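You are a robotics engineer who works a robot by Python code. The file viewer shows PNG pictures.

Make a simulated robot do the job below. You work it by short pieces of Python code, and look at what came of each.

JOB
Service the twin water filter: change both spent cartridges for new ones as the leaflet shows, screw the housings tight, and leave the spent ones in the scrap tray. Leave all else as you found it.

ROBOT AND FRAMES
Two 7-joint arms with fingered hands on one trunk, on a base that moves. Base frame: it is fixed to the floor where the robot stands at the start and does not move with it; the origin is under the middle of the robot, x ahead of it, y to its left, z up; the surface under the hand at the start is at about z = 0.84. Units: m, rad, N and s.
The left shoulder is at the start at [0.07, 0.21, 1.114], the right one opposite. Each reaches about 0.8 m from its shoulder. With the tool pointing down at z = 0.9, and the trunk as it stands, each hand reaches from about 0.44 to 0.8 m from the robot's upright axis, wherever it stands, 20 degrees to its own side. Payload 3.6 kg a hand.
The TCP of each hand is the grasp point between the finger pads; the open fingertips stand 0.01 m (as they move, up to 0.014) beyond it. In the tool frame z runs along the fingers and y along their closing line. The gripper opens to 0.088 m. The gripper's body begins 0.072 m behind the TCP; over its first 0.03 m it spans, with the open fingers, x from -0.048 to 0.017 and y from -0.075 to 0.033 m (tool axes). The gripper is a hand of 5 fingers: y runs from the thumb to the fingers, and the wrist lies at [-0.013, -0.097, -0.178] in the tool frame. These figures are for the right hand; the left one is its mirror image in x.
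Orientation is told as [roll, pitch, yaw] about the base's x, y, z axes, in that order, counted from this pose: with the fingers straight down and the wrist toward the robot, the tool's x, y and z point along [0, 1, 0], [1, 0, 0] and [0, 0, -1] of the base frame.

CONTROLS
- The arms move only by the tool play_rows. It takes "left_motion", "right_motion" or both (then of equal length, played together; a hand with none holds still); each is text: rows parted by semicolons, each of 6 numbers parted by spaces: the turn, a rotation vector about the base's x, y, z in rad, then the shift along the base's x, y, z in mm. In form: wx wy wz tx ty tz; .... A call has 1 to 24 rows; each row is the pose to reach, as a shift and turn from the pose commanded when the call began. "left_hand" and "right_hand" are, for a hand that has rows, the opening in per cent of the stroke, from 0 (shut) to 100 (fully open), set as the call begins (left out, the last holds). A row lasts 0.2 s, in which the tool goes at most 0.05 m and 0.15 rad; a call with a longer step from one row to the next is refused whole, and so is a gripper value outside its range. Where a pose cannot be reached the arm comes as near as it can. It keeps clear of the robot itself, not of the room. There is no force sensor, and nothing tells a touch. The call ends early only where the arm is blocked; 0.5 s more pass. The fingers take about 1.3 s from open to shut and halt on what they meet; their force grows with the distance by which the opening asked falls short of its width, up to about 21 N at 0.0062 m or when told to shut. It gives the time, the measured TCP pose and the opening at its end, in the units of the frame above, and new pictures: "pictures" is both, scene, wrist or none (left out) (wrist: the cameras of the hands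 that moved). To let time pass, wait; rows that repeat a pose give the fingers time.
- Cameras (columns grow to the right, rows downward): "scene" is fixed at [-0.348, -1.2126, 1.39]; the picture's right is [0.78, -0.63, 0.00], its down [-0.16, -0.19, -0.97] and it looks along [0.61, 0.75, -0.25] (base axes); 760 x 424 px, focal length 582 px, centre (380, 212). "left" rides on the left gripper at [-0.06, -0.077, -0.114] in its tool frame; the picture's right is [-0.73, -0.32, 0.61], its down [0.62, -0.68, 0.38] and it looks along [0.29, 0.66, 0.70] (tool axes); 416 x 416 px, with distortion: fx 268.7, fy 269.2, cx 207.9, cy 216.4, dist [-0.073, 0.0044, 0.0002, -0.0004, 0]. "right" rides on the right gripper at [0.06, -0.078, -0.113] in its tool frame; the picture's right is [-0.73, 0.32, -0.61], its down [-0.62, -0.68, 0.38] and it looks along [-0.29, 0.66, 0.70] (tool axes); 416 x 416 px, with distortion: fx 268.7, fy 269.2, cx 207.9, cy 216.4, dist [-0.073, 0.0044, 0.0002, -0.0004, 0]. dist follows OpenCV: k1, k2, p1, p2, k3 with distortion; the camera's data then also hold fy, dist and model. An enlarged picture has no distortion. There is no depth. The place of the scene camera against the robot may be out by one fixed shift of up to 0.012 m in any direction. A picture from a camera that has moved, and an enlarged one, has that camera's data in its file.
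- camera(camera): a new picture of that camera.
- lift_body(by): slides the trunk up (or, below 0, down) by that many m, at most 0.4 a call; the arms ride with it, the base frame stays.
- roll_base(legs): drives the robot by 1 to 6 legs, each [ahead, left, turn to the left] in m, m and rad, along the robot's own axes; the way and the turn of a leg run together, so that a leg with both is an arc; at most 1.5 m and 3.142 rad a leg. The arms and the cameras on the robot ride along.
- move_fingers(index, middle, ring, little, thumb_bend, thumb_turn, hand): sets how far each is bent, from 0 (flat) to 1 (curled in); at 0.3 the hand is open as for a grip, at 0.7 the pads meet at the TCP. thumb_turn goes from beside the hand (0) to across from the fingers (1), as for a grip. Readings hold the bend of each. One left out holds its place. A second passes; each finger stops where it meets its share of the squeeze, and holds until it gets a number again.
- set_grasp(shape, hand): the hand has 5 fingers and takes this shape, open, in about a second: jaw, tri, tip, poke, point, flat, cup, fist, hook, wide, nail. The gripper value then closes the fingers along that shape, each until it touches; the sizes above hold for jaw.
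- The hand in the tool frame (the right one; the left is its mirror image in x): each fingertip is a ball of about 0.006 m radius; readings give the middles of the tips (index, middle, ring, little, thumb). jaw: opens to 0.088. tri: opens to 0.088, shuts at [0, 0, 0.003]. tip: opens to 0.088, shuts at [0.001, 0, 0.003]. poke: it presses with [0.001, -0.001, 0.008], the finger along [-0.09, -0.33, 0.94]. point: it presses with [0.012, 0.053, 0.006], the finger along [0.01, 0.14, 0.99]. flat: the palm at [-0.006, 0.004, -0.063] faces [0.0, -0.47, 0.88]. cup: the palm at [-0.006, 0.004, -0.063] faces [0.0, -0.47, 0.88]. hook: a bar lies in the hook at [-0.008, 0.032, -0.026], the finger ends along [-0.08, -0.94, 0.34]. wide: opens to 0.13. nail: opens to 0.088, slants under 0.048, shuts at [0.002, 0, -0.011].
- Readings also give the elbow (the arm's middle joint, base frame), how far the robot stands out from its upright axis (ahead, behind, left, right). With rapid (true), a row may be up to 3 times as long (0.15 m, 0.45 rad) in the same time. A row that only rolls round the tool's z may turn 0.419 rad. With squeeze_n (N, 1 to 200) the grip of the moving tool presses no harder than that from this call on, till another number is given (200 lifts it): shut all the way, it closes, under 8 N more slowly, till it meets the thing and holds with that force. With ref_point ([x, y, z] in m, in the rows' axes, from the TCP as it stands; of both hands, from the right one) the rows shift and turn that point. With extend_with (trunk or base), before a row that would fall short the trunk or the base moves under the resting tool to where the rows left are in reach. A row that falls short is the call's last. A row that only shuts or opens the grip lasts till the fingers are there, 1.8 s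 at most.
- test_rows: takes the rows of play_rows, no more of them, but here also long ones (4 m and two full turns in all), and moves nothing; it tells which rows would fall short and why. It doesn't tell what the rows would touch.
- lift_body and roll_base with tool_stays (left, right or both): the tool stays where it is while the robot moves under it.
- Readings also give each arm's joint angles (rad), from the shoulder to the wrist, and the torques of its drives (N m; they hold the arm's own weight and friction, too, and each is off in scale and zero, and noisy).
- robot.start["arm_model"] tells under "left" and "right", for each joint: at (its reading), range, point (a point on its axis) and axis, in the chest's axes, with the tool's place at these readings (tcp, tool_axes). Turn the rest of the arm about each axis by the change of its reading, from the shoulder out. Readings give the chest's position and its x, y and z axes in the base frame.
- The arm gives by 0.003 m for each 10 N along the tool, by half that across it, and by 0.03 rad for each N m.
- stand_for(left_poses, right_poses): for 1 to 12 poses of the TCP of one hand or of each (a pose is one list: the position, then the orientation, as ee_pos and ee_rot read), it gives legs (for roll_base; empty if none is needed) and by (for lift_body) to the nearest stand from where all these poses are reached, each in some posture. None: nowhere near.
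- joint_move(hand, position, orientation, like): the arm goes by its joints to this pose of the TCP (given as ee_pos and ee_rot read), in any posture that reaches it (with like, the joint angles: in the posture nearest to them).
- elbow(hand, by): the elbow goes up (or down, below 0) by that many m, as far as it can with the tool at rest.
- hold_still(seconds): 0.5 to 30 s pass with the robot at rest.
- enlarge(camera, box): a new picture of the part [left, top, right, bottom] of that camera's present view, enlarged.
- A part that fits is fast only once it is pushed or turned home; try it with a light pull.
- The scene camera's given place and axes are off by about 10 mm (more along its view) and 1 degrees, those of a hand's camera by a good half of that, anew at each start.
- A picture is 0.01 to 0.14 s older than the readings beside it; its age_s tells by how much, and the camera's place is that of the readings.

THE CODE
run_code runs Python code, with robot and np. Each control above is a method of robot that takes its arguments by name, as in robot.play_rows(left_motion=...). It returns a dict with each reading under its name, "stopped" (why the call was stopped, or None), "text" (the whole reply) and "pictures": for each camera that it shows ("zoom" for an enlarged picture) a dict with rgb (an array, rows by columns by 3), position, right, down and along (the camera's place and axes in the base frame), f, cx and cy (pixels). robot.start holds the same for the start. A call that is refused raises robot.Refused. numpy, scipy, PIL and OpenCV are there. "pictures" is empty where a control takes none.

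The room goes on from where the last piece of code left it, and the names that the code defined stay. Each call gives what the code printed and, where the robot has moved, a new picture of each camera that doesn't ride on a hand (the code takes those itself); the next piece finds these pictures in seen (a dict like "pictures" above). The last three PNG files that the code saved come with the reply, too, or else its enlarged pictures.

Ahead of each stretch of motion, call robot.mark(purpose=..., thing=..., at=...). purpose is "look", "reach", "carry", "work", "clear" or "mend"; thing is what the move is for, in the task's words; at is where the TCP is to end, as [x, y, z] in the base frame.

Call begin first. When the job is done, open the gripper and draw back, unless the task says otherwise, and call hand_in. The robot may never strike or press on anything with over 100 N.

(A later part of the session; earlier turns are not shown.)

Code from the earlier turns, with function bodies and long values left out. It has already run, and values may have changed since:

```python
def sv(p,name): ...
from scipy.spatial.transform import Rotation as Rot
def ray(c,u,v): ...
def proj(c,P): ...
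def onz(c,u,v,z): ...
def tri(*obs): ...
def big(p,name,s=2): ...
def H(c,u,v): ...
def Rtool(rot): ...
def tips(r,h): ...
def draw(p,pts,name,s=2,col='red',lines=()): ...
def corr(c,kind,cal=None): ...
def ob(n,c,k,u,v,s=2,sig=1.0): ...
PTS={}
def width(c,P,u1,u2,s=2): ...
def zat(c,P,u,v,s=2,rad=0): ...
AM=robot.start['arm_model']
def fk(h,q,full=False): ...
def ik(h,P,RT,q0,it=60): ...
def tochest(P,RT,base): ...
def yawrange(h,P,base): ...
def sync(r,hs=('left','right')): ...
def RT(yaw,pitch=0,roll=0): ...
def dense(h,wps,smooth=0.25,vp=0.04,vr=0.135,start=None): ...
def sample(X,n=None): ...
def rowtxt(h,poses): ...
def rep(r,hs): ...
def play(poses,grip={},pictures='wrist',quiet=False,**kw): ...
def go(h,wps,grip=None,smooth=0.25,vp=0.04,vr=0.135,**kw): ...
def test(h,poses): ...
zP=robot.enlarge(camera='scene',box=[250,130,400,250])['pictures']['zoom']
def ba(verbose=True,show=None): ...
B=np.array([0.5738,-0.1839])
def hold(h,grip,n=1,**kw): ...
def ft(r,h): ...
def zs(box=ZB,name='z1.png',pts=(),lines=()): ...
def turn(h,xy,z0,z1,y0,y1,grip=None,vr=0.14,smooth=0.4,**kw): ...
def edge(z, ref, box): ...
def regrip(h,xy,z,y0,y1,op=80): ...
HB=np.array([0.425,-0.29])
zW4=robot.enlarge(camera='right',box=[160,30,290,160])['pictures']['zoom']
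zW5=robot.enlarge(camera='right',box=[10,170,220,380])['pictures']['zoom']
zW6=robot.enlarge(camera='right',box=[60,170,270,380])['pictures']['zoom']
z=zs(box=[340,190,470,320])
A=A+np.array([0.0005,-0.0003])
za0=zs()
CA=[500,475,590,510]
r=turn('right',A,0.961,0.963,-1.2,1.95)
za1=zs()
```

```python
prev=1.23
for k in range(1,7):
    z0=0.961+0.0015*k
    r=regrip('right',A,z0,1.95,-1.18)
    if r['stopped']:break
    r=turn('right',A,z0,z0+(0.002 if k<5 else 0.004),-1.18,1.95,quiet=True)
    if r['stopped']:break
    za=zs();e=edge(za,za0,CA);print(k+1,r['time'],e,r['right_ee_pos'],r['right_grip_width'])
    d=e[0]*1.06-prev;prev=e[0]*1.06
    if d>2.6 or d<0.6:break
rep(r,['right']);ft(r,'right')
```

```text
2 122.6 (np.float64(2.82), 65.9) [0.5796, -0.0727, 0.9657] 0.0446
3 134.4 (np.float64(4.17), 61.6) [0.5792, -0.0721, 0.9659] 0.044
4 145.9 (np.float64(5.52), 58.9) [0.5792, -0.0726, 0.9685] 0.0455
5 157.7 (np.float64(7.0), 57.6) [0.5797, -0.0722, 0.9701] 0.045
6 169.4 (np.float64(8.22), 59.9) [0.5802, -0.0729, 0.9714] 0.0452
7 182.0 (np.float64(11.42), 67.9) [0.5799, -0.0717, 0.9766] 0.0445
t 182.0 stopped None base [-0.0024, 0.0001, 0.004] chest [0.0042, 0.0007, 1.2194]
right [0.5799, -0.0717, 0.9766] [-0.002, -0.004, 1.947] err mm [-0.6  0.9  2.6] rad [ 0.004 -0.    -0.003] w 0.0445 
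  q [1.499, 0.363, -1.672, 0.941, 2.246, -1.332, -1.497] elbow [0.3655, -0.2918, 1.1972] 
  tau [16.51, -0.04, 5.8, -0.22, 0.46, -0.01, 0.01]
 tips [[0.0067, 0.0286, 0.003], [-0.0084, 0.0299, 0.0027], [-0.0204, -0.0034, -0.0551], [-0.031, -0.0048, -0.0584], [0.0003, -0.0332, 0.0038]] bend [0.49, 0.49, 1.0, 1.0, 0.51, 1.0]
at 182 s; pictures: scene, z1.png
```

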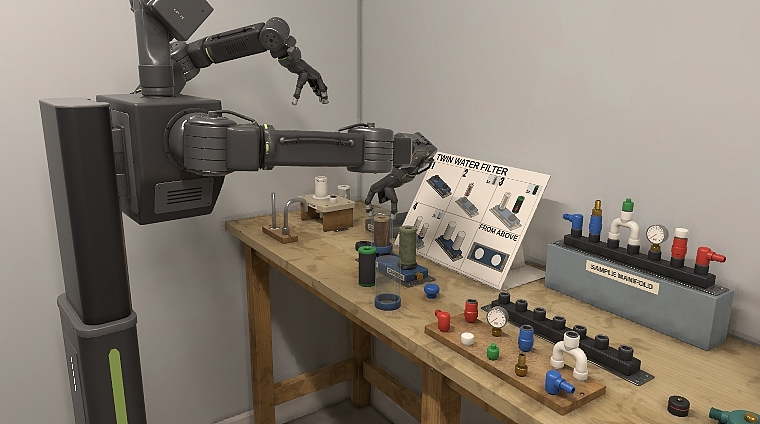

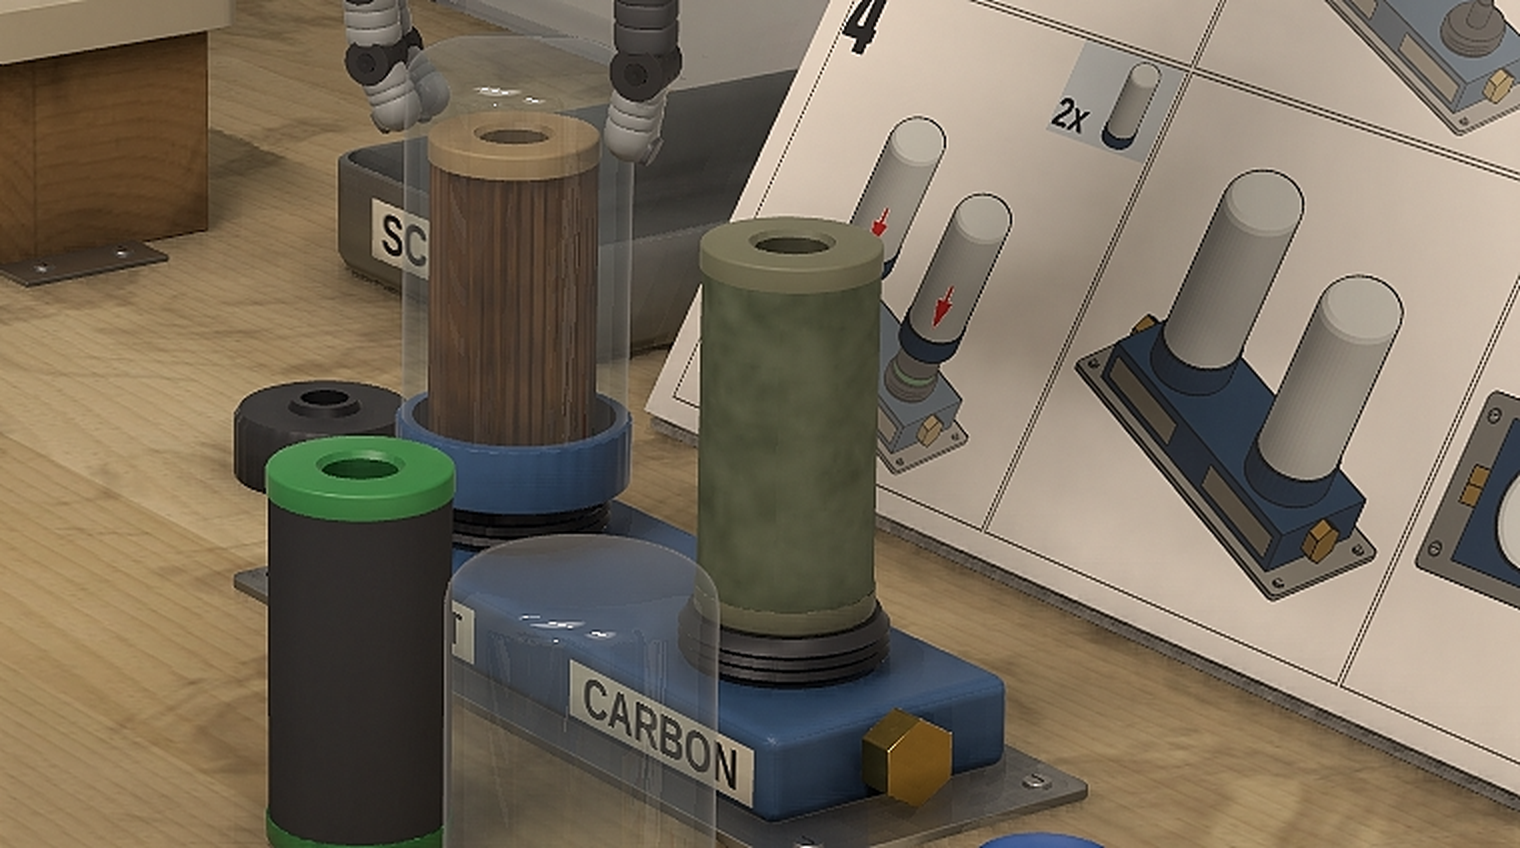

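```python
HA=np.array([0.45,-0.035])
robot.mark(purpose='carry',thing='sediment housing',at=[*HA,0.935])
r=go('right',[([*A,0.985],RT(1.95),0.25),([*A,1.085],RT(1.3),0.6)],smooth=0.2);ft(r,'right')
z=zs(box=[340,170,470,295]);big(r['pictures']['right'],'z2.png');WHA=r['pictures']['right']
```

```text
t 184.7 stopped None base [-0.0024, 0.0001, 0.004] chest [0.0042, -0.0011, 1.2243]
right [0.58, -0.0735, 1.086] [0.004, 0.001, 1.297] err mm [-0.5 -0.9  1. ] rad [ 0.     0.004 -0.003] w 0.0445 
  q [1.782, 0.588, -1.775, 1.4, 2.124, -0.965, -0.634] elbow [0.3355, -0.3577, 1.2755] 
  tau [15.23, -0.59, 7.3, -1.02, 0.35, 0.36, 0.0]
 tips [[0.0067, 0.0286, 0.003], [-0.0084, 0.0299, 0.0027], [-0.0204, -0.0034, -0.0551], [-0.031, -0.0048, -0.0584], [0.0003, -0.0332, 0.0038]] bend [0.49, 0.49, 1.0, 1.0, 0.51, 1.0]
at 185 s; pictures: scene, z1.png, z2.png
```

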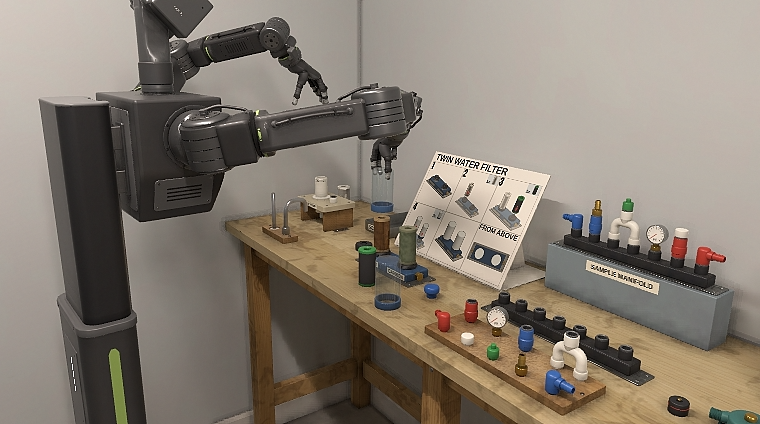

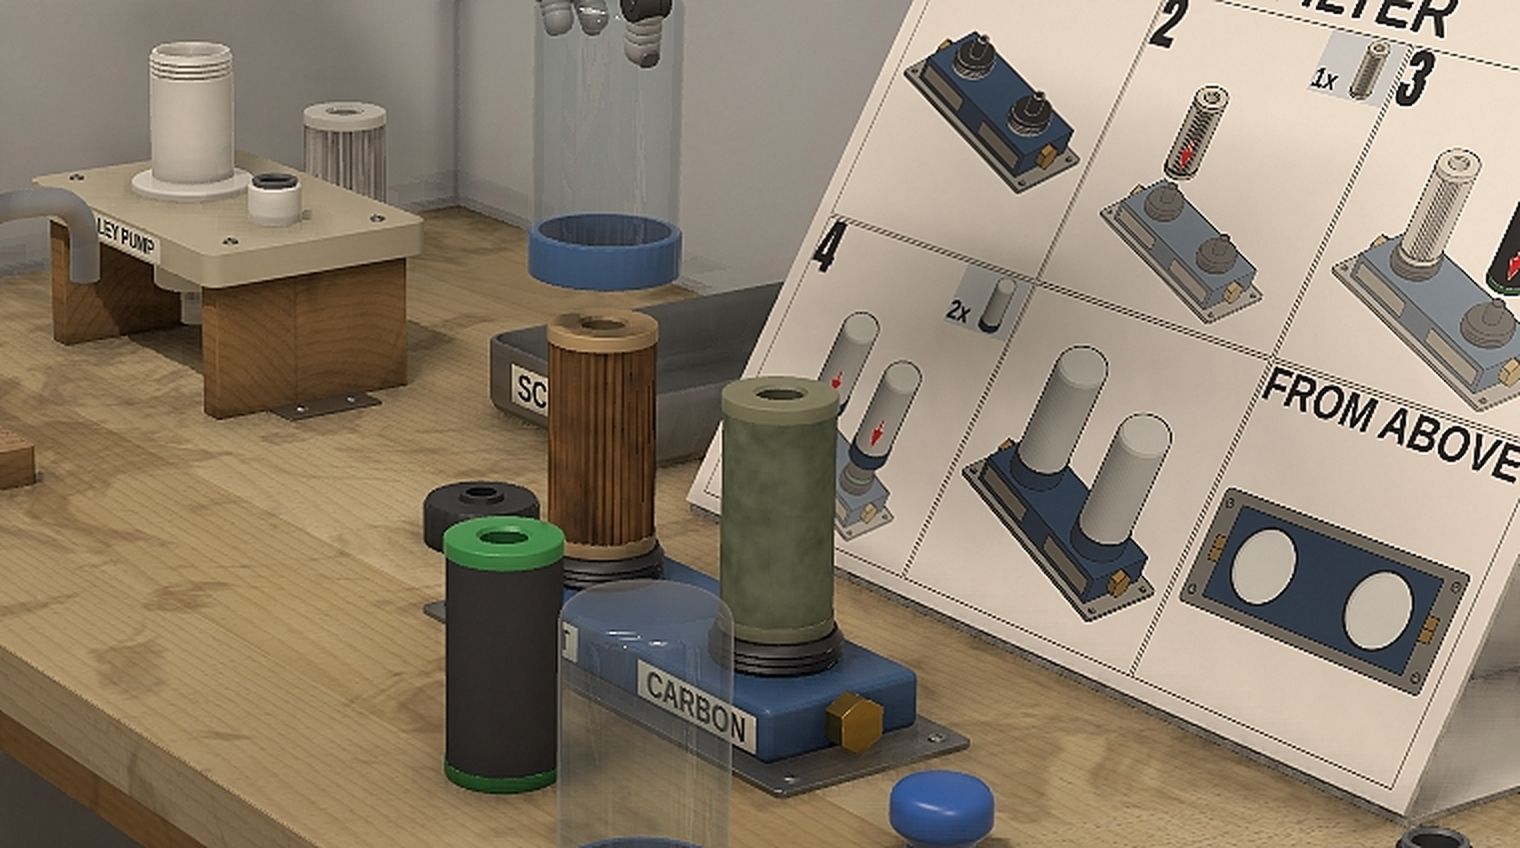

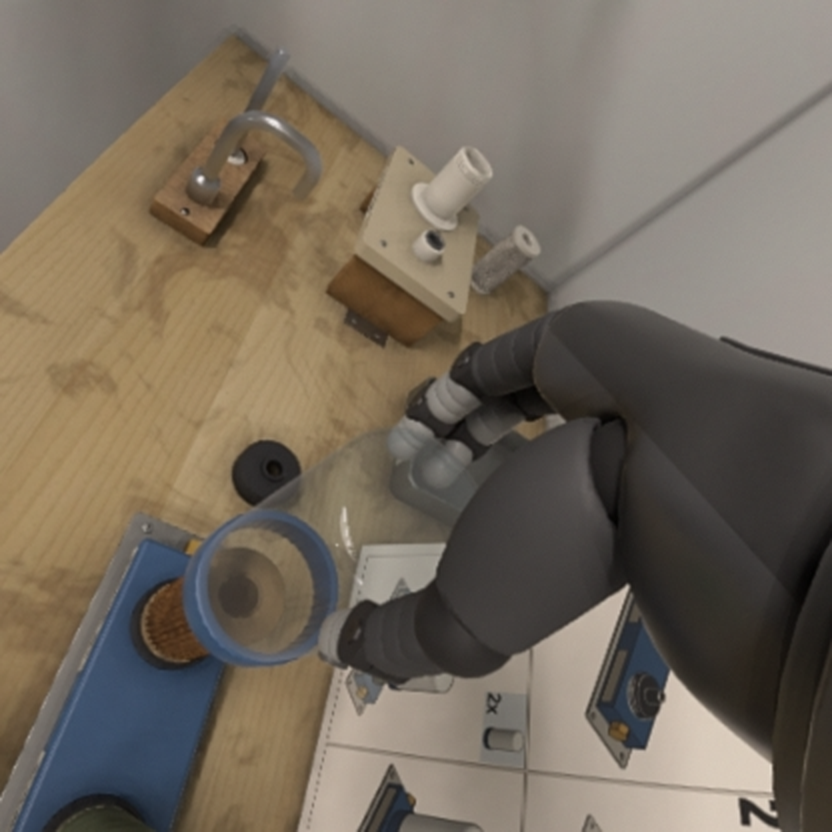

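```python
r=go('right',[([0.50,-0.048,1.08],RT(1.0)),([*HA,1.03],RT(0.8)),([*HA,0.96],RT(0.8),0.7),([*HA,0.9348],RT(0.8),0.25)],smooth=0.25);ft(r,'right')
zHAset=zs(box=[280,215,410,300])
PL=PTS['pleat'][:2]
def ok(h,P,R,base):
    for q0 in (AM[h]['at'],):
        q,e=ik(h,*tochest(P,R,base),q0,120)
    if e>1e-3: return None
    p,RR,pts,axs=fk(h,q,True);Rb=Rot.from_rotvec([0,0,base[2]]).as_matrix()
    return q,(Rb@pts[3]+[base[0],base[1],base[3]])
for b in [(0.15,0,0,1.17),(0.15,0,-0.2,1.17),(0.18,0,0,1.17),(0.18,0,-0.15,1.2),(0.2,0,0,1.2),(0.22,0,0,1.2),(0.15,0.05,-0.2,1.2),(0.12,0.06,-0.3,1.2)]:
    out=[]
    for n,P,y in [('PL',[*PL,0.915],0.3),('PLup',[*PL,1.05],0.3),('T',[0.78,0.16,0.92],-0.1),('A',[*A,0.955],-0.7),('Aup',[*A,1.03],-0.7),('B',[*B,0.955],-0.9),('Bup',[*B,1.08],-0.9)]:
        o=ok('left',P,RT(y),b);out.append((n,None if o is None else (round(o[0][3],2),round(o[0][5],2))))
    print(b,[(n,None if v is None else tuple(map(float,v))) for n,v in out])
```

```text
t 187.3 stopped None base [-0.0024, 0.0001, 0.004] chest [0.0038, -0.0011, 1.2247]
right [0.4496, -0.0355, 0.9372] [0.002, 0.0, 0.8] err mm [-0.4 -0.5  2.4] rad [0.001 0.001 0.   ] w 0.0444 
  q [1.742, 0.614, -2.147, 2.098, 0.792, -0.665, 1.11] elbow [0.3348, -0.3681, 1.2544] 
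  tau [11.9, -0.28, 6.53, 0.3, -0.37, 0.21, 0.07]
 tips [[0.0067, 0.0286, 0.003], [-0.0084, 0.0299, 0.0027], [-0.0204, -0.0034, -0.0551], [-0.031, -0.0048, -0.0584], [-0.0012, -0.0332, 0.0031]] bend [0.49, 0.49, 1.0, 1.0, 0.51, 1.0]
(0.15, 0, 0, 1.17) [('PL', (1.12, -0.72)), ('PLup', (1.14, -1.0)), ('T', (1.55, -0.83)), ('A', (2.04, -0.95)), ('Aup', (2.04, -0.99)), ('B', (1.72, -0.85)), ('Bup', (1.69, -0.97))]
(0.15, 0, -0.2, 1.17) [('PL', (1.32, -0.73)), ('PLup', (1.33, -1.07)), ('T', (1.75, -0.88)), ('A', (2.22, -1.04)), ('Aup', (2.22, -1.08)), ('B', (1.91, -0.92)), ('Bup', (1.87, -1.03))]
(0.18, 0, 0, 1.17) [('PL', (1.3, -0.74)), ('PLup', (1.32, -1.03)), ('T', (1.7, -0.87)), ('A', (2.14, -1.01)), ('Aup', (2.14, -1.02)), ('B', (1.82, -0.88)), ('Bup', (1.78, -0.99))]
(0.18, 0, -0.15, 1.2) [('PL', (1.41, -0.68)), ('PLup', (1.47, -1.02)), ('T', (1.81, -0.87)), ('A', (2.25, -1.08)), ('Aup', (2.27, -1.08)), ('B', (1.93, -0.93)), ('Bup', (1.94, -1.0))]
(0.2, 0, 0, 1.2) [('PL', (1.38, -0.69)), ('PLup', (1.45, -0.99)), ('T', (1.76, -0.87)), ('A', (2.18, -1.05)), ('Aup', (2.21, -1.05)), ('B', (1.86, -0.9)), ('Bup', (1.87, -0.97))]
(0.22, 0, 0, 1.2) [('PL', (1.48, -0.71)), ('PLup', (1.54, -1.01)), ('T', (1.85, -0.9)), ('A', (2.24, -1.09)), ('Aup', (2.27, -1.08)), ('B', (1.91, -0.94)), ('Bup', (1.92, -0.99))]
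(0.15, 0.05, -0.2, 1.2) [('PL', (1.4, -0.72)), ('PLup', (1.47, -1.04)), ('T', (1.7, -0.88)), ('A', (2.07, -1.03)), ('Aup', (2.09, -1.06)), ('B', (1.71, -0.89)), ('Bup', (1.72, -0.99))]
(0.12, 0.06, -0.3, 1.2) [('PL', (1.34, -0.7)), ('PLup', (1.4, -1.05)), ('T', (1.65, -0.86)), ('A', (2.04, -1.01)), ('Aup', (2.07, -1.06)), ('B', (1.69, -0.87)), ('Bup', (1.69, -0.99))]
at 187 s; pictures: scene, z1.png
```

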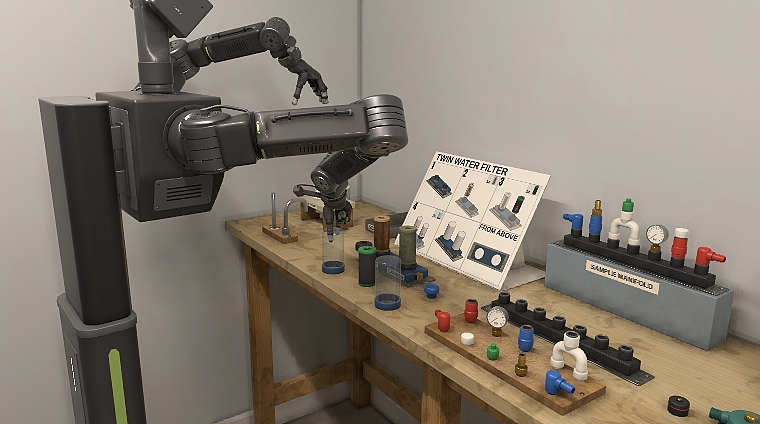

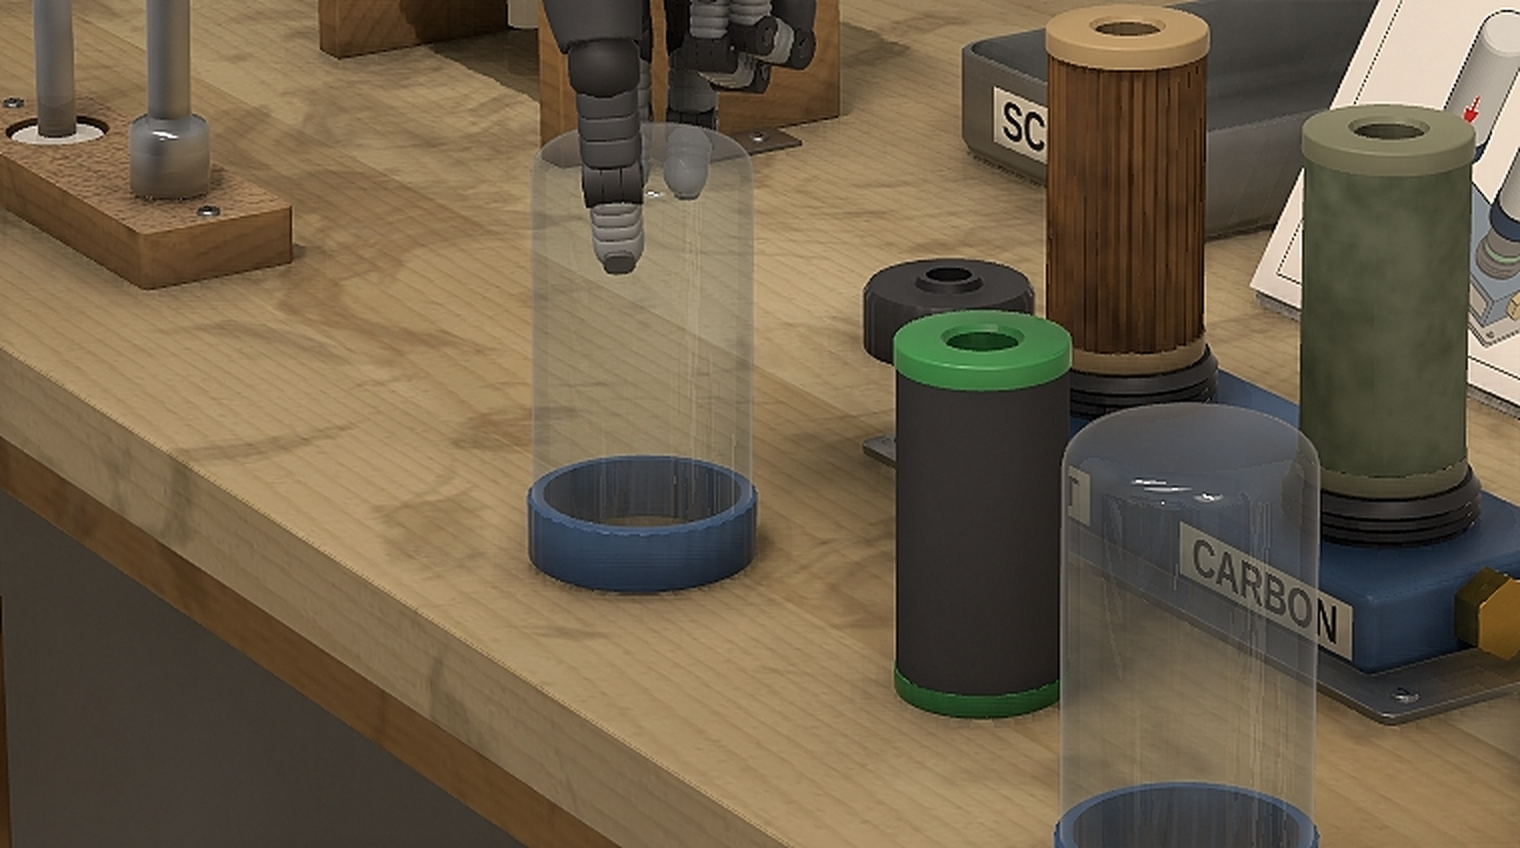

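```python
cP=corr(zP,'scene')
print('left wall',[onz(cP,u/2,v/2,0.8405).round(3) for u,v in [(57,645),(500,577),(1010,497)]], 'back wall',onz(cP,1275/2,583/2,0.8405).round(3))
NC=PTS['newc'][:2]
for b in [(0.11,0.03,-0.33,1.22),(0.12,0.02,-0.25,1.22),(0.13,0.0,-0.25,1.22),(0.10,0.03,-0.33,1.2)]:
    out=[]
    for h,n,P,y in [('left','PL',[*PL,0.915],0.2),('left','PLup',[*PL,1.05],0.2),('left','mid',[.78,.3,1.08],0.0),('left','T',[0.78,0.16,0.92],-0.2),('left','A',[*A,0.955],-0.7),('left','B',[*B,0.955],-0.9),
        ('right','HA',[*HA,.935],0.5),('right','HB',[*HB,.935],0.4),('right','NC',[*NC,.915],0.4)]:
        o=ok(h,P,RT(y),b);out.append((n,None if o is None else (round(o[0][3],2),round(o[1][1],2))))
    print(b,[(n,None if v is None else tuple(map(float,v))) for n,v in out])
    print('   ',[(n,yawrange('right',[*p,0.965],b)) for n,p in(('A',A),('B',B))])
print(robot.stand_for(left_poses=[[*PL,0.915,0,0,0.2],[*A,0.955,0,0,-0.7],[*B,0.955,0,0,-0.9],[0.78,0.16,0.92,0,0,-0.2]])['text'])
```

```text
left wall [array([0.421, 0.555, 0.84 ]), array([0.649, 0.538, 0.84 ]), array([0.954, 0.52 , 0.84 ])] back wall [0.954 0.298 0.84 ]
(0.11, 0.03, -0.33, 1.22) [('PL', (1.18, 0.44)), ('PLup', (1.28, 0.46)), ('mid', (1.64, 0.46)), ('T', (1.61, 0.38)), ('A', (2.1, 0.27)), ('B', (1.78, 0.17)), ('HA', (2.3, -0.37)), ('HB', (2.31, -0.5)), ('NC', (2.3, -0.46))]
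    [('A', [-1.4, 2.4]), ('B', [-1.9, 2.3])]
(0.12, 0.02, -0.25, 1.22) [('PL', (1.15, 0.44)), ('PLup', (1.26, 0.45)), ('mid', (1.62, 0.45)), ('T', (1.58, 0.38)), ('A', (2.08, 0.27)), ('B', (1.76, 0.17)), ('HA', (2.38, -0.37)), ('HB', (2.41, -0.51)), ('NC', (2.39, -0.47))]
    [('A', [-1.6, 2.6]), ('B', [-2.0, 2.5])]
(0.13, 0.0, -0.25, 1.22) [('PL', (1.15, 0.42)), ('PLup', (1.26, 0.44)), ('mid', (1.64, 0.44)), ('T', (1.64, 0.38)), ('A', (2.16, 0.27)), ('B', (1.86, 0.17)), ('HA', (2.37, -0.36)), ('HB', (2.48, -0.53)), ('NC', (2.43, -0.48))]
    [('A', [-1.5, 2.6]), ('B', [-2.0, 2.6])]
(0.1, 0.03, -0.33, 1.2) [('PL', (1.15, 0.44)), ('PLup', (1.22, 0.45)), ('mid', (1.58, 0.45)), ('T', (1.58, 0.38)), ('A', (2.08, 0.27)), ('B', (1.76, 0.17)), ('HA', (2.29, -0.37)), ('HB', (2.31, -0.5)), ('NC', (2.29, -0.46))]
    [('A', [-1.4, 2.3]), ('B', [-1.8, 2.2])]
legs: [[0.225, 0.075, 0.0]]
by: 0.0
at 187 s; pictures: scene
```

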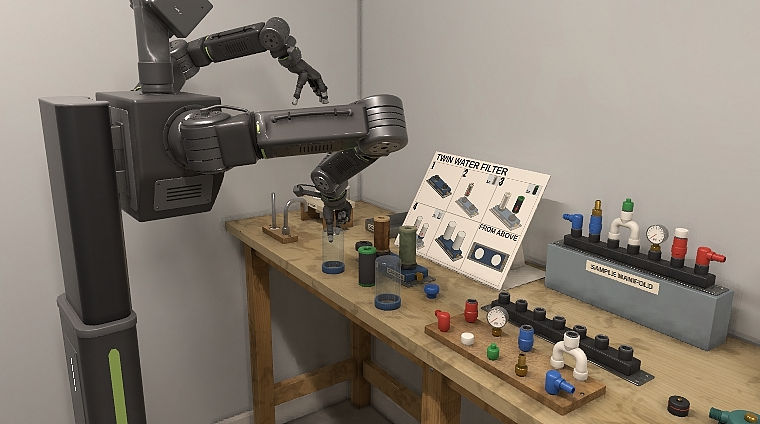

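```python
robot.mark(purpose='clear',thing='sediment housing',at=[*HA,0.99])
r=hold('right',80,n=2,pictures=None,quiet=True)
robot.mark(purpose='reach',thing='new carbon cartridge',at=[*NC,0.916])
r=go('right',[([*HA,0.99],RT(0.8),0.6),([NC[0]-0.003,NC[1]+0.03,0.995],RT(0.7)),([*NC,0.965],RT(0.7),0.6)],smooth=0.25)
zW7=robot.enlarge(camera='right',box=[60,170,270,380])['pictures']['zoom'];draw(corr(zW7,'right'),[PTS['newc']],'z2.png')
zHAst=zs(box=[280,215,410,300])
```

```text
t 191.5 stopped None base [-0.0024, 0.0001, 0.004] chest [0.0033, 0.0006, 1.2221]
right [0.4638, -0.1633, 0.969] [0.002, 0.005, 0.695] err mm [-0.  -0.7  4. ] rad [-0.002  0.005 -0.005] w 0.0721 
  q [1.827, 1.042, -2.143, 2.159, 1.08, -0.642, 0.653] elbow [0.2441, -0.4623, 1.2535] 
  tau [9.51, -1.67, 6.25, 0.06, -0.21, 0.39, 0.12]
at 191 s; pictures: scene, z2.png, z1.png
```

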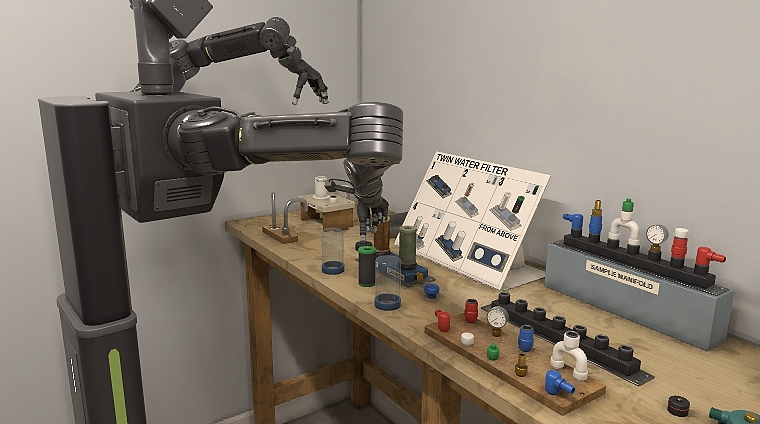

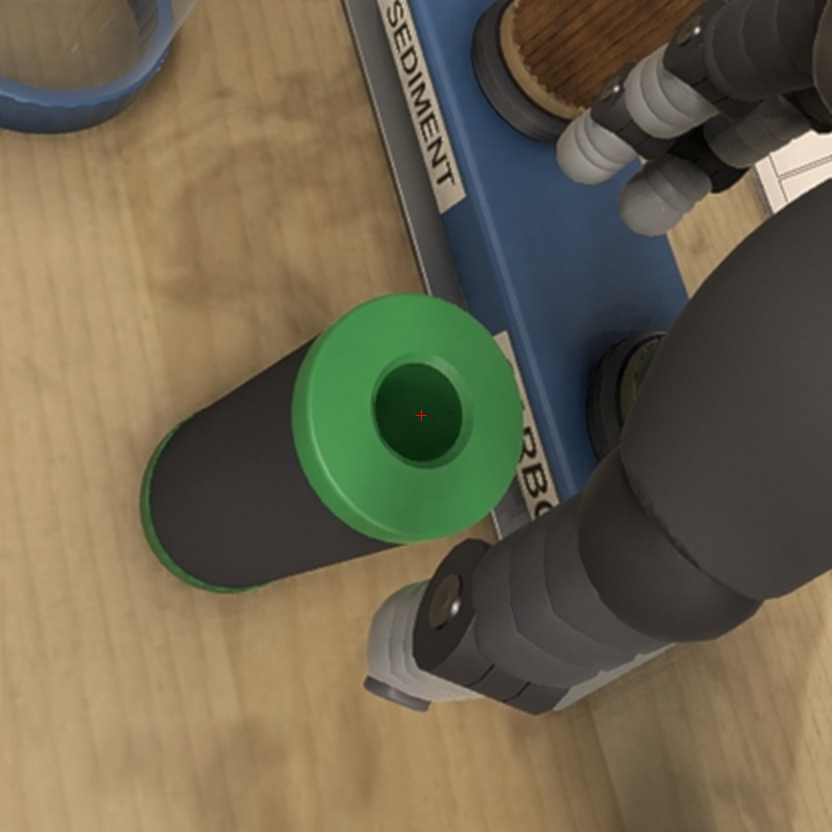

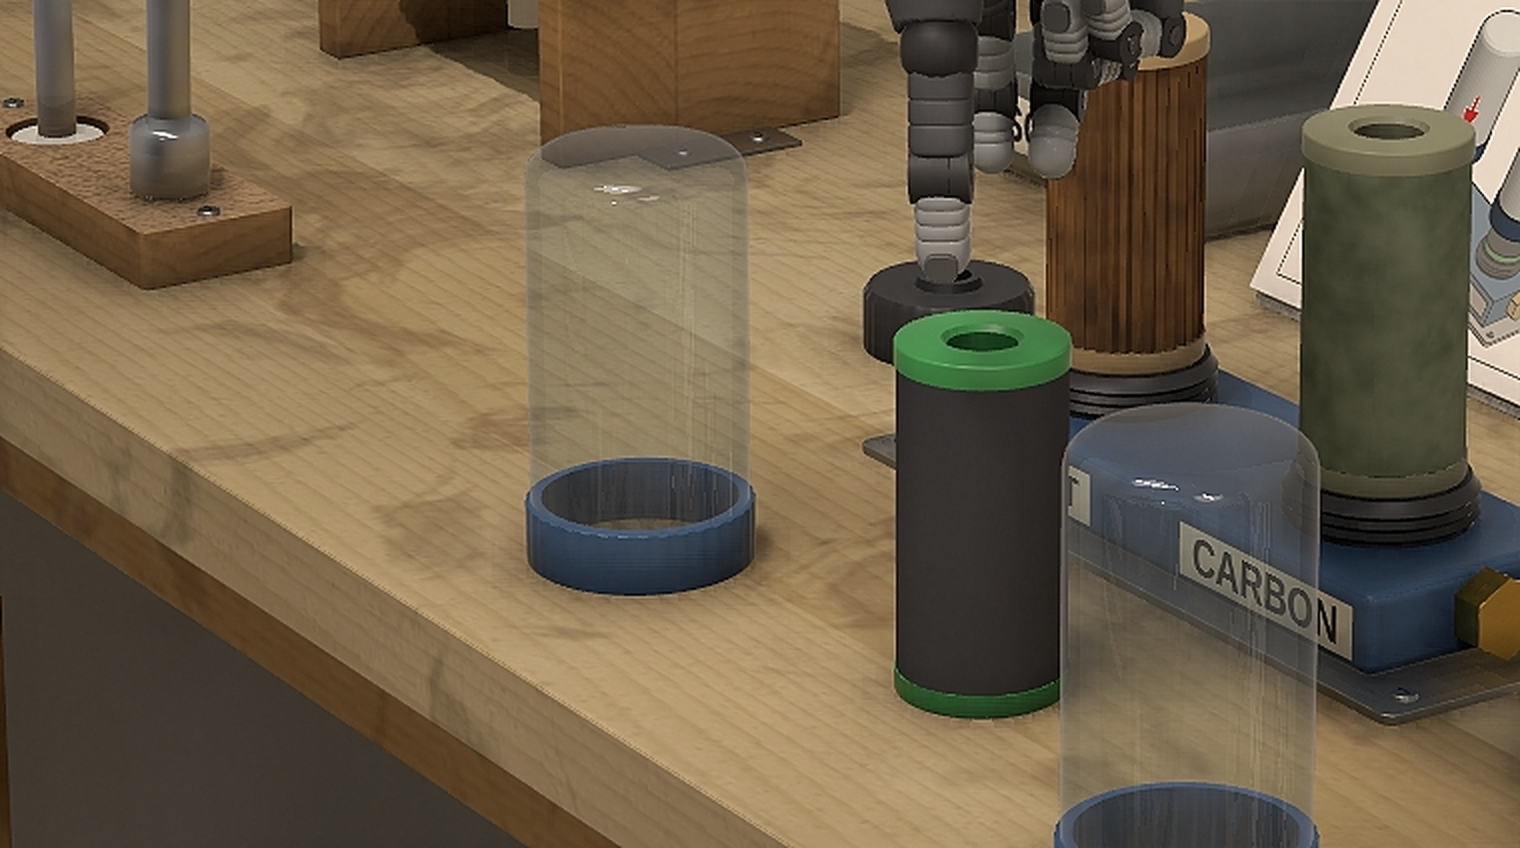

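```python
ob('newc',zW7,'right',422,411,sig=1.0)
r=go('right',[([NC[0]+0.0005,NC[1]+0.0005,0.914],RT(0.7))],grip=68,vp=0.025,pictures=None,quiet=True)
r=hold('right',0,n=2);ft(r,'right');rNCg=r
zNCg=robot.enlarge(camera='right',box=[60,170,270,380])['pictures']['zoom'];big(zNCg,'z2.png')
z=zs(box=[280,215,410,300])
```

```text
t 194.8 stopped None base [-0.0024, 0.0001, 0.004] chest [0.0034, 0.0005, 1.2221]
right [0.4626, -0.1618, 0.9167] [0.002, 0.005, 0.695] err mm [-1.7  0.3  2.7] rad [-0.002  0.005 -0.005] w 0.0301 
  q [1.663, 1.007, -2.129, 2.096, 0.892, -0.583, 0.747] elbow [0.2557, -0.4568, 1.2261] 
  tau [10.7, -0.4, 6.28, 0.96, -0.23, 0.42, 0.03]
 tips [[0.0074, 0.0212, 0.0031], [-0.0084, 0.022, 0.0032], [-0.0197, -0.0072, -0.0518], [-0.0302, -0.0073, -0.0567], [-0.0002, -0.026, 0.0035]] bend [0.56, 0.56, 1.0, 1.0, 0.55, 1.0]
at 195 s; pictures: scene, z2.png, z1.png
```

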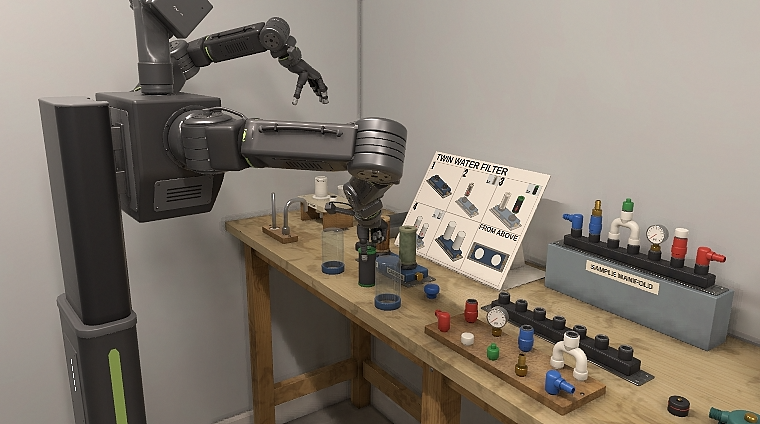

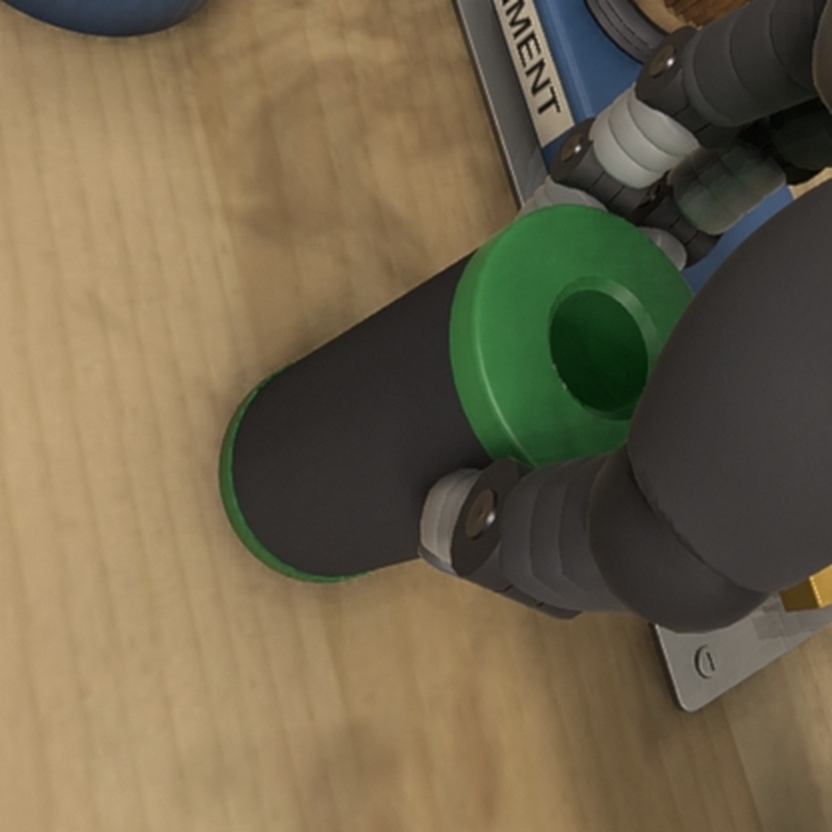

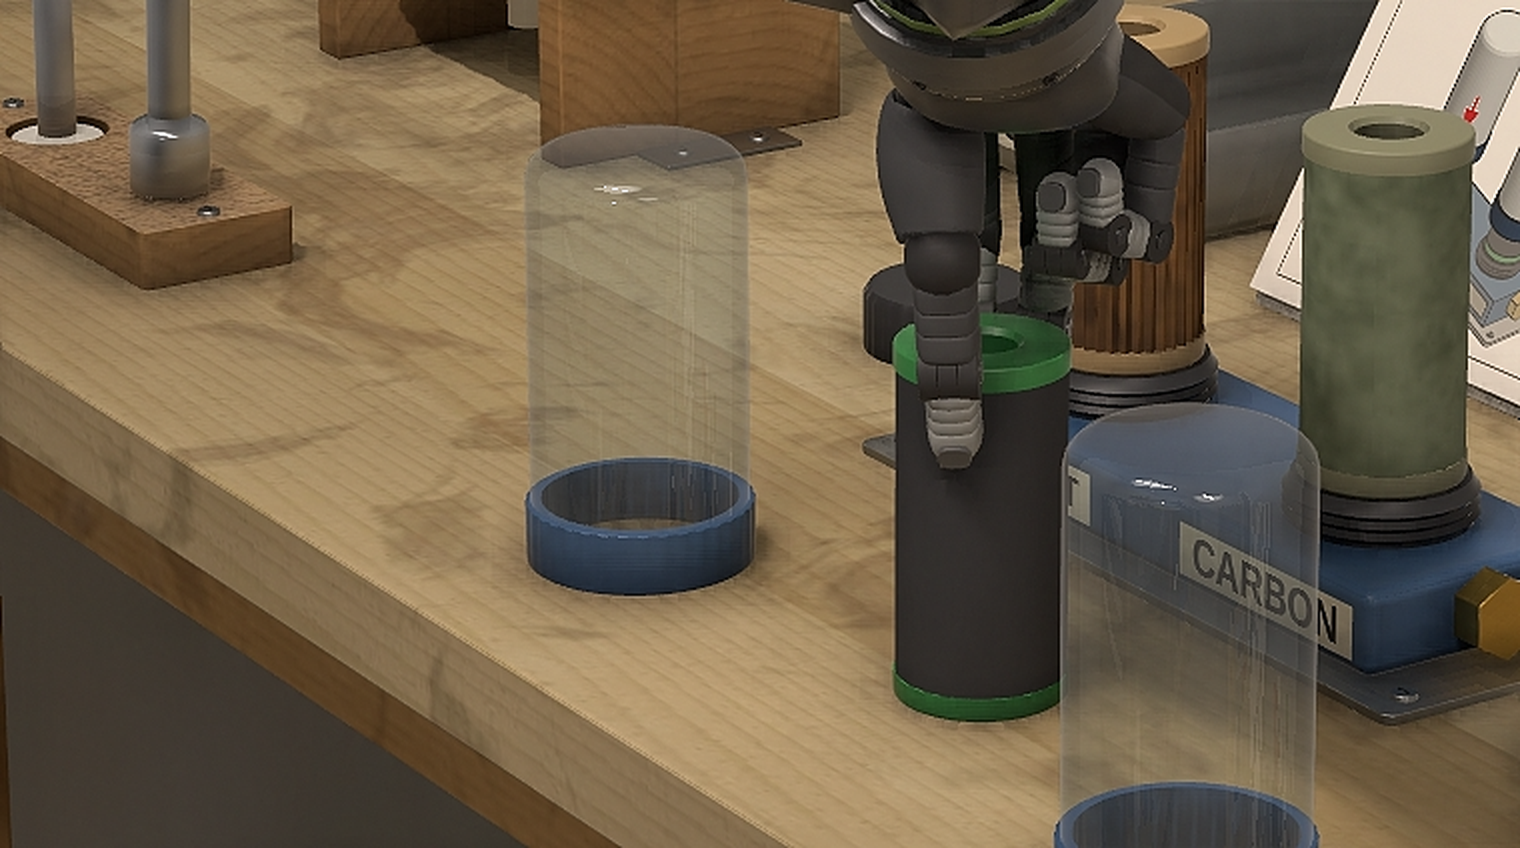

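```python
robot.mark(purpose='carry',thing='new carbon cartridge',at=[0.47,-0.36,1.08])
r=go('right',[([*NC,0.94],RT(0.7),0.5),([*NC,1.055],RT(0.7)),([0.45,-0.26,1.08],RT(0.7))],smooth=0.25);ft(r,'right')
zNC1=robot.enlarge(camera='right',box=[60,170,270,380])['pictures']['zoom'];big(zNC1,'z2.png')
robot.mark(purpose='reach',thing='spent sediment cartridge',at=[*A,0.954])
r=robot.roll_base(legs=[[0.113,0.0374,-0.30]]);print(r['text']);sync(r);rb=r
S1=r['pictures']['scene']
z=zs(box=[270,90,520,330],pts=np.r_[tips(r,'left'),tips(r,'right')])
L2=robot.camera(camera='left')['pictures']['left'];big(L2,'z3.png')
```

```text
t 197.0 stopped None base [-0.0024, 0.0001, 0.004] chest [0.0036, -0.0003, 1.2212]
right [0.4493, -0.261, 1.0823] [0.0, -0.002, 0.696] err mm [-0.7 -1.   2.3] rad [ 0.001 -0.002 -0.004] w 0.03 
  q [2.168, 1.391, -2.084, 2.157, 1.662, -0.93, 0.056] elbow [0.1479, -0.5071, 1.2551] 
  tau [8.19, -4.41, 7.16, -0.61, 0.06, 0.49, 0.04]
 tips [[0.0074, 0.0212, 0.0031], [-0.0084, 0.022, 0.0032], [-0.0211, -0.0051, -0.0549], [-0.0313, -0.0044, -0.059], [0.001, -0.0255, 0.0031]] bend [0.57, 0.56, 1.0, 1.0, 0.55, 1.0]
time: 198.8
left_ee_pos: [0.6882, 0.0427, 1.2506]
left_ee_rot: [0.002, 0.004, -0.303]
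left_grip_width: 0.0879
left_shape: jaw
left_bend: [0.3, 0.3, 0.3, 0.3, 0.3, 0.97]
left_fingertips: [[-0.0043, 0.0496, 0.0021], [0.0092, 0.0493, 0.0028], [0.0227, 0.05, 0.0009], [0.0363, 0.0487, -0.0167], [-0.0001, -0.0494, 0.001]]
left_joint angles: [2.239, 0.843, -1.766, 1.785, 1.546, -1.393, 0.944]
left_joint torques: [9.11, -3.47, 6.66, -2.47, -0.33, 0.35, 0.01]
left_elbow: [0.4826, 0.3466, 1.3559]
right_ee_pos: [0.4678, -0.3659, 1.0828]
right_ee_rot: [0.001, 0.003, 0.39]
right_grip_width: 0.03
right_shape: tri
right_bend: [0.57, 0.56, 1.0, 1.0, 0.55, 1.0]
right_fingertips: [[0.0074, 0.0212, 0.0031], [-0.0084, 0.022, 0.0032], [-0.0211, -0.0051, -0.0549], [-0.0313, -0.0044, -0.059], [0.001, -0.0255, 0.0031]]
right_joint angles: [2.166, 1.389, -2.084, 2.154, 1.663, -0.932, 0.054]
right_joint torques: [8.32, -4.18, 7.02, -0.19, -0.11, 0.48, 0.08]
right_elbow: [0.1042, -0.5072, 1.2537]
trunk travel left (down, up): [-0.758, 0.182]
robot x, y, heading: [0.1169, 0.0193, -0.309]
stands out: [0.601, 0.267, 0.49, 0.578]
chest position: [0.1235, 0.0185, 1.221]
chest axes: [[0.9538, -0.3005, -0.0037], [0.3005, 0.9538, 0.0006], [0.0034, -0.0017, 1.0]]
at 199 s; pictures: scene, z2.png, z1.png, z3.png
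```

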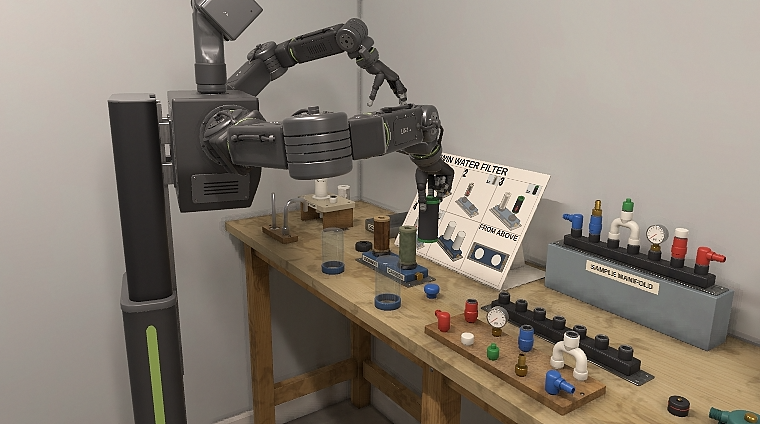

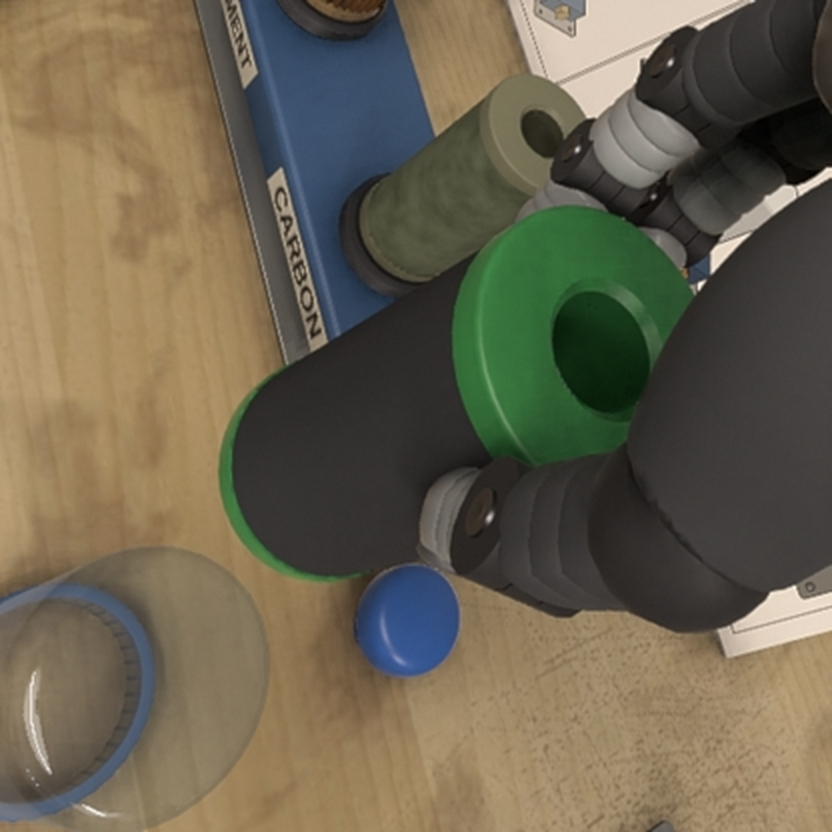

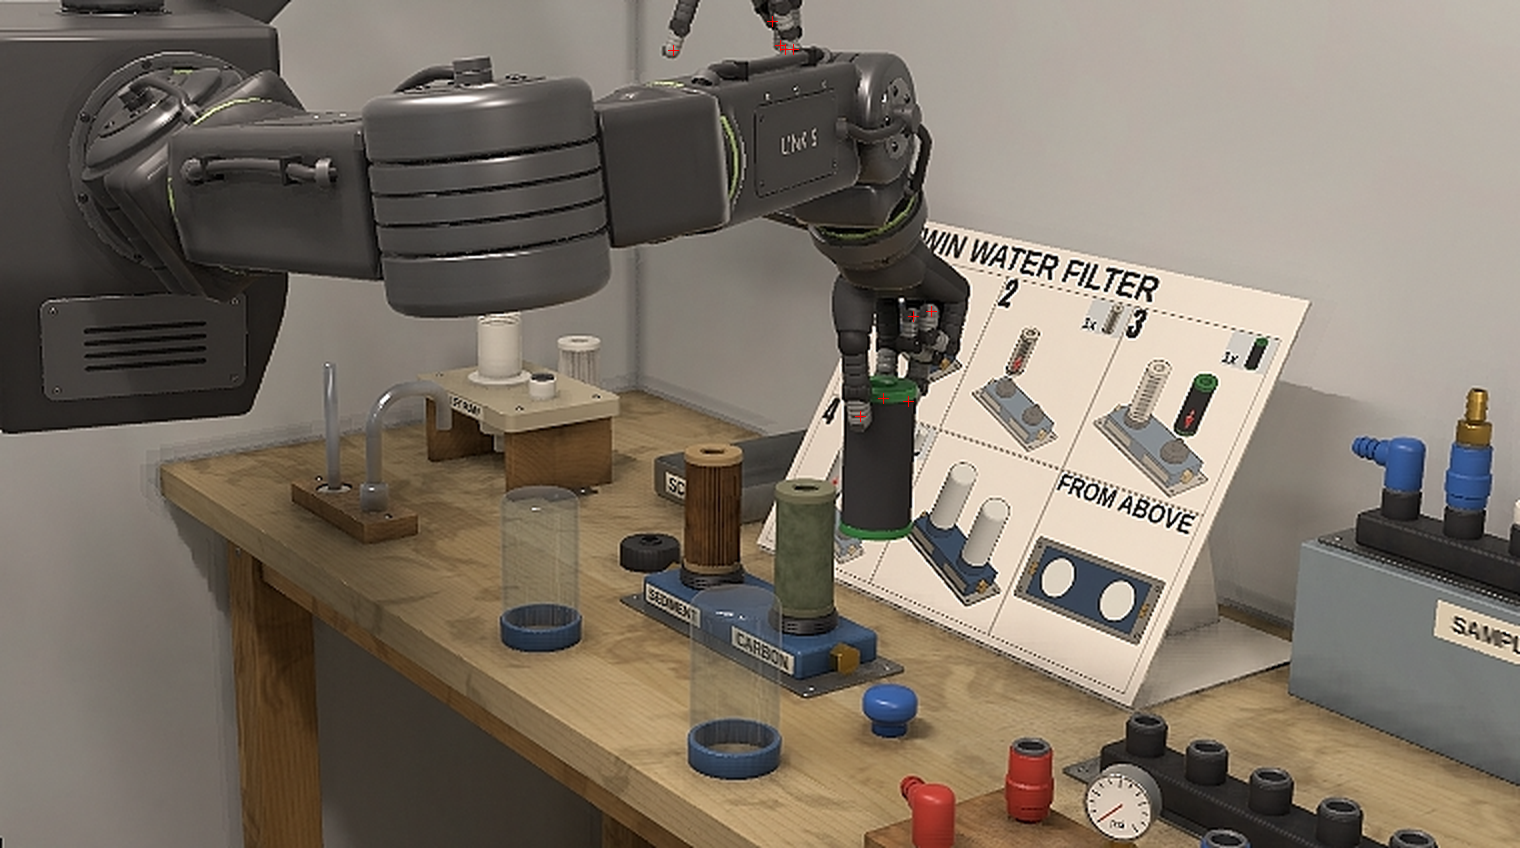

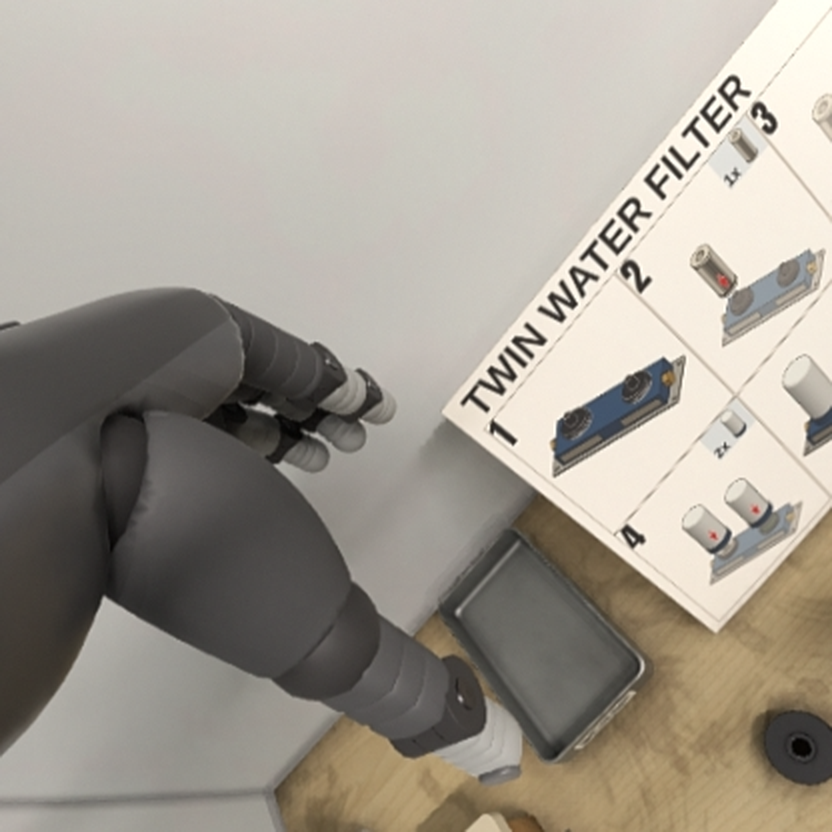

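```python
zL4=robot.enlarge(camera='left',box=[206,190,416,400])['pictures']['zoom'];big(zL4,'z3.png')
ps=sample(dense('left',[([0.60,-0.055,1.10],RT(-0.6)),([*A,1.005],RT(-0.7),0.7)]))
t=robot.test_rows(left_motion=rowtxt('left',ps));print(t['text'])
```

```text
every row is in reach
left fingertips at the last pose, as now bent (base frame): [[0.612, -0.107, 1.004], [0.621, -0.097, 1.003], [0.63, -0.086, 1.006], [0.637, -0.075, 1.022], [0.539, -0.039, 1.005]]
at 199 s; pictures: scene, z3.png
```

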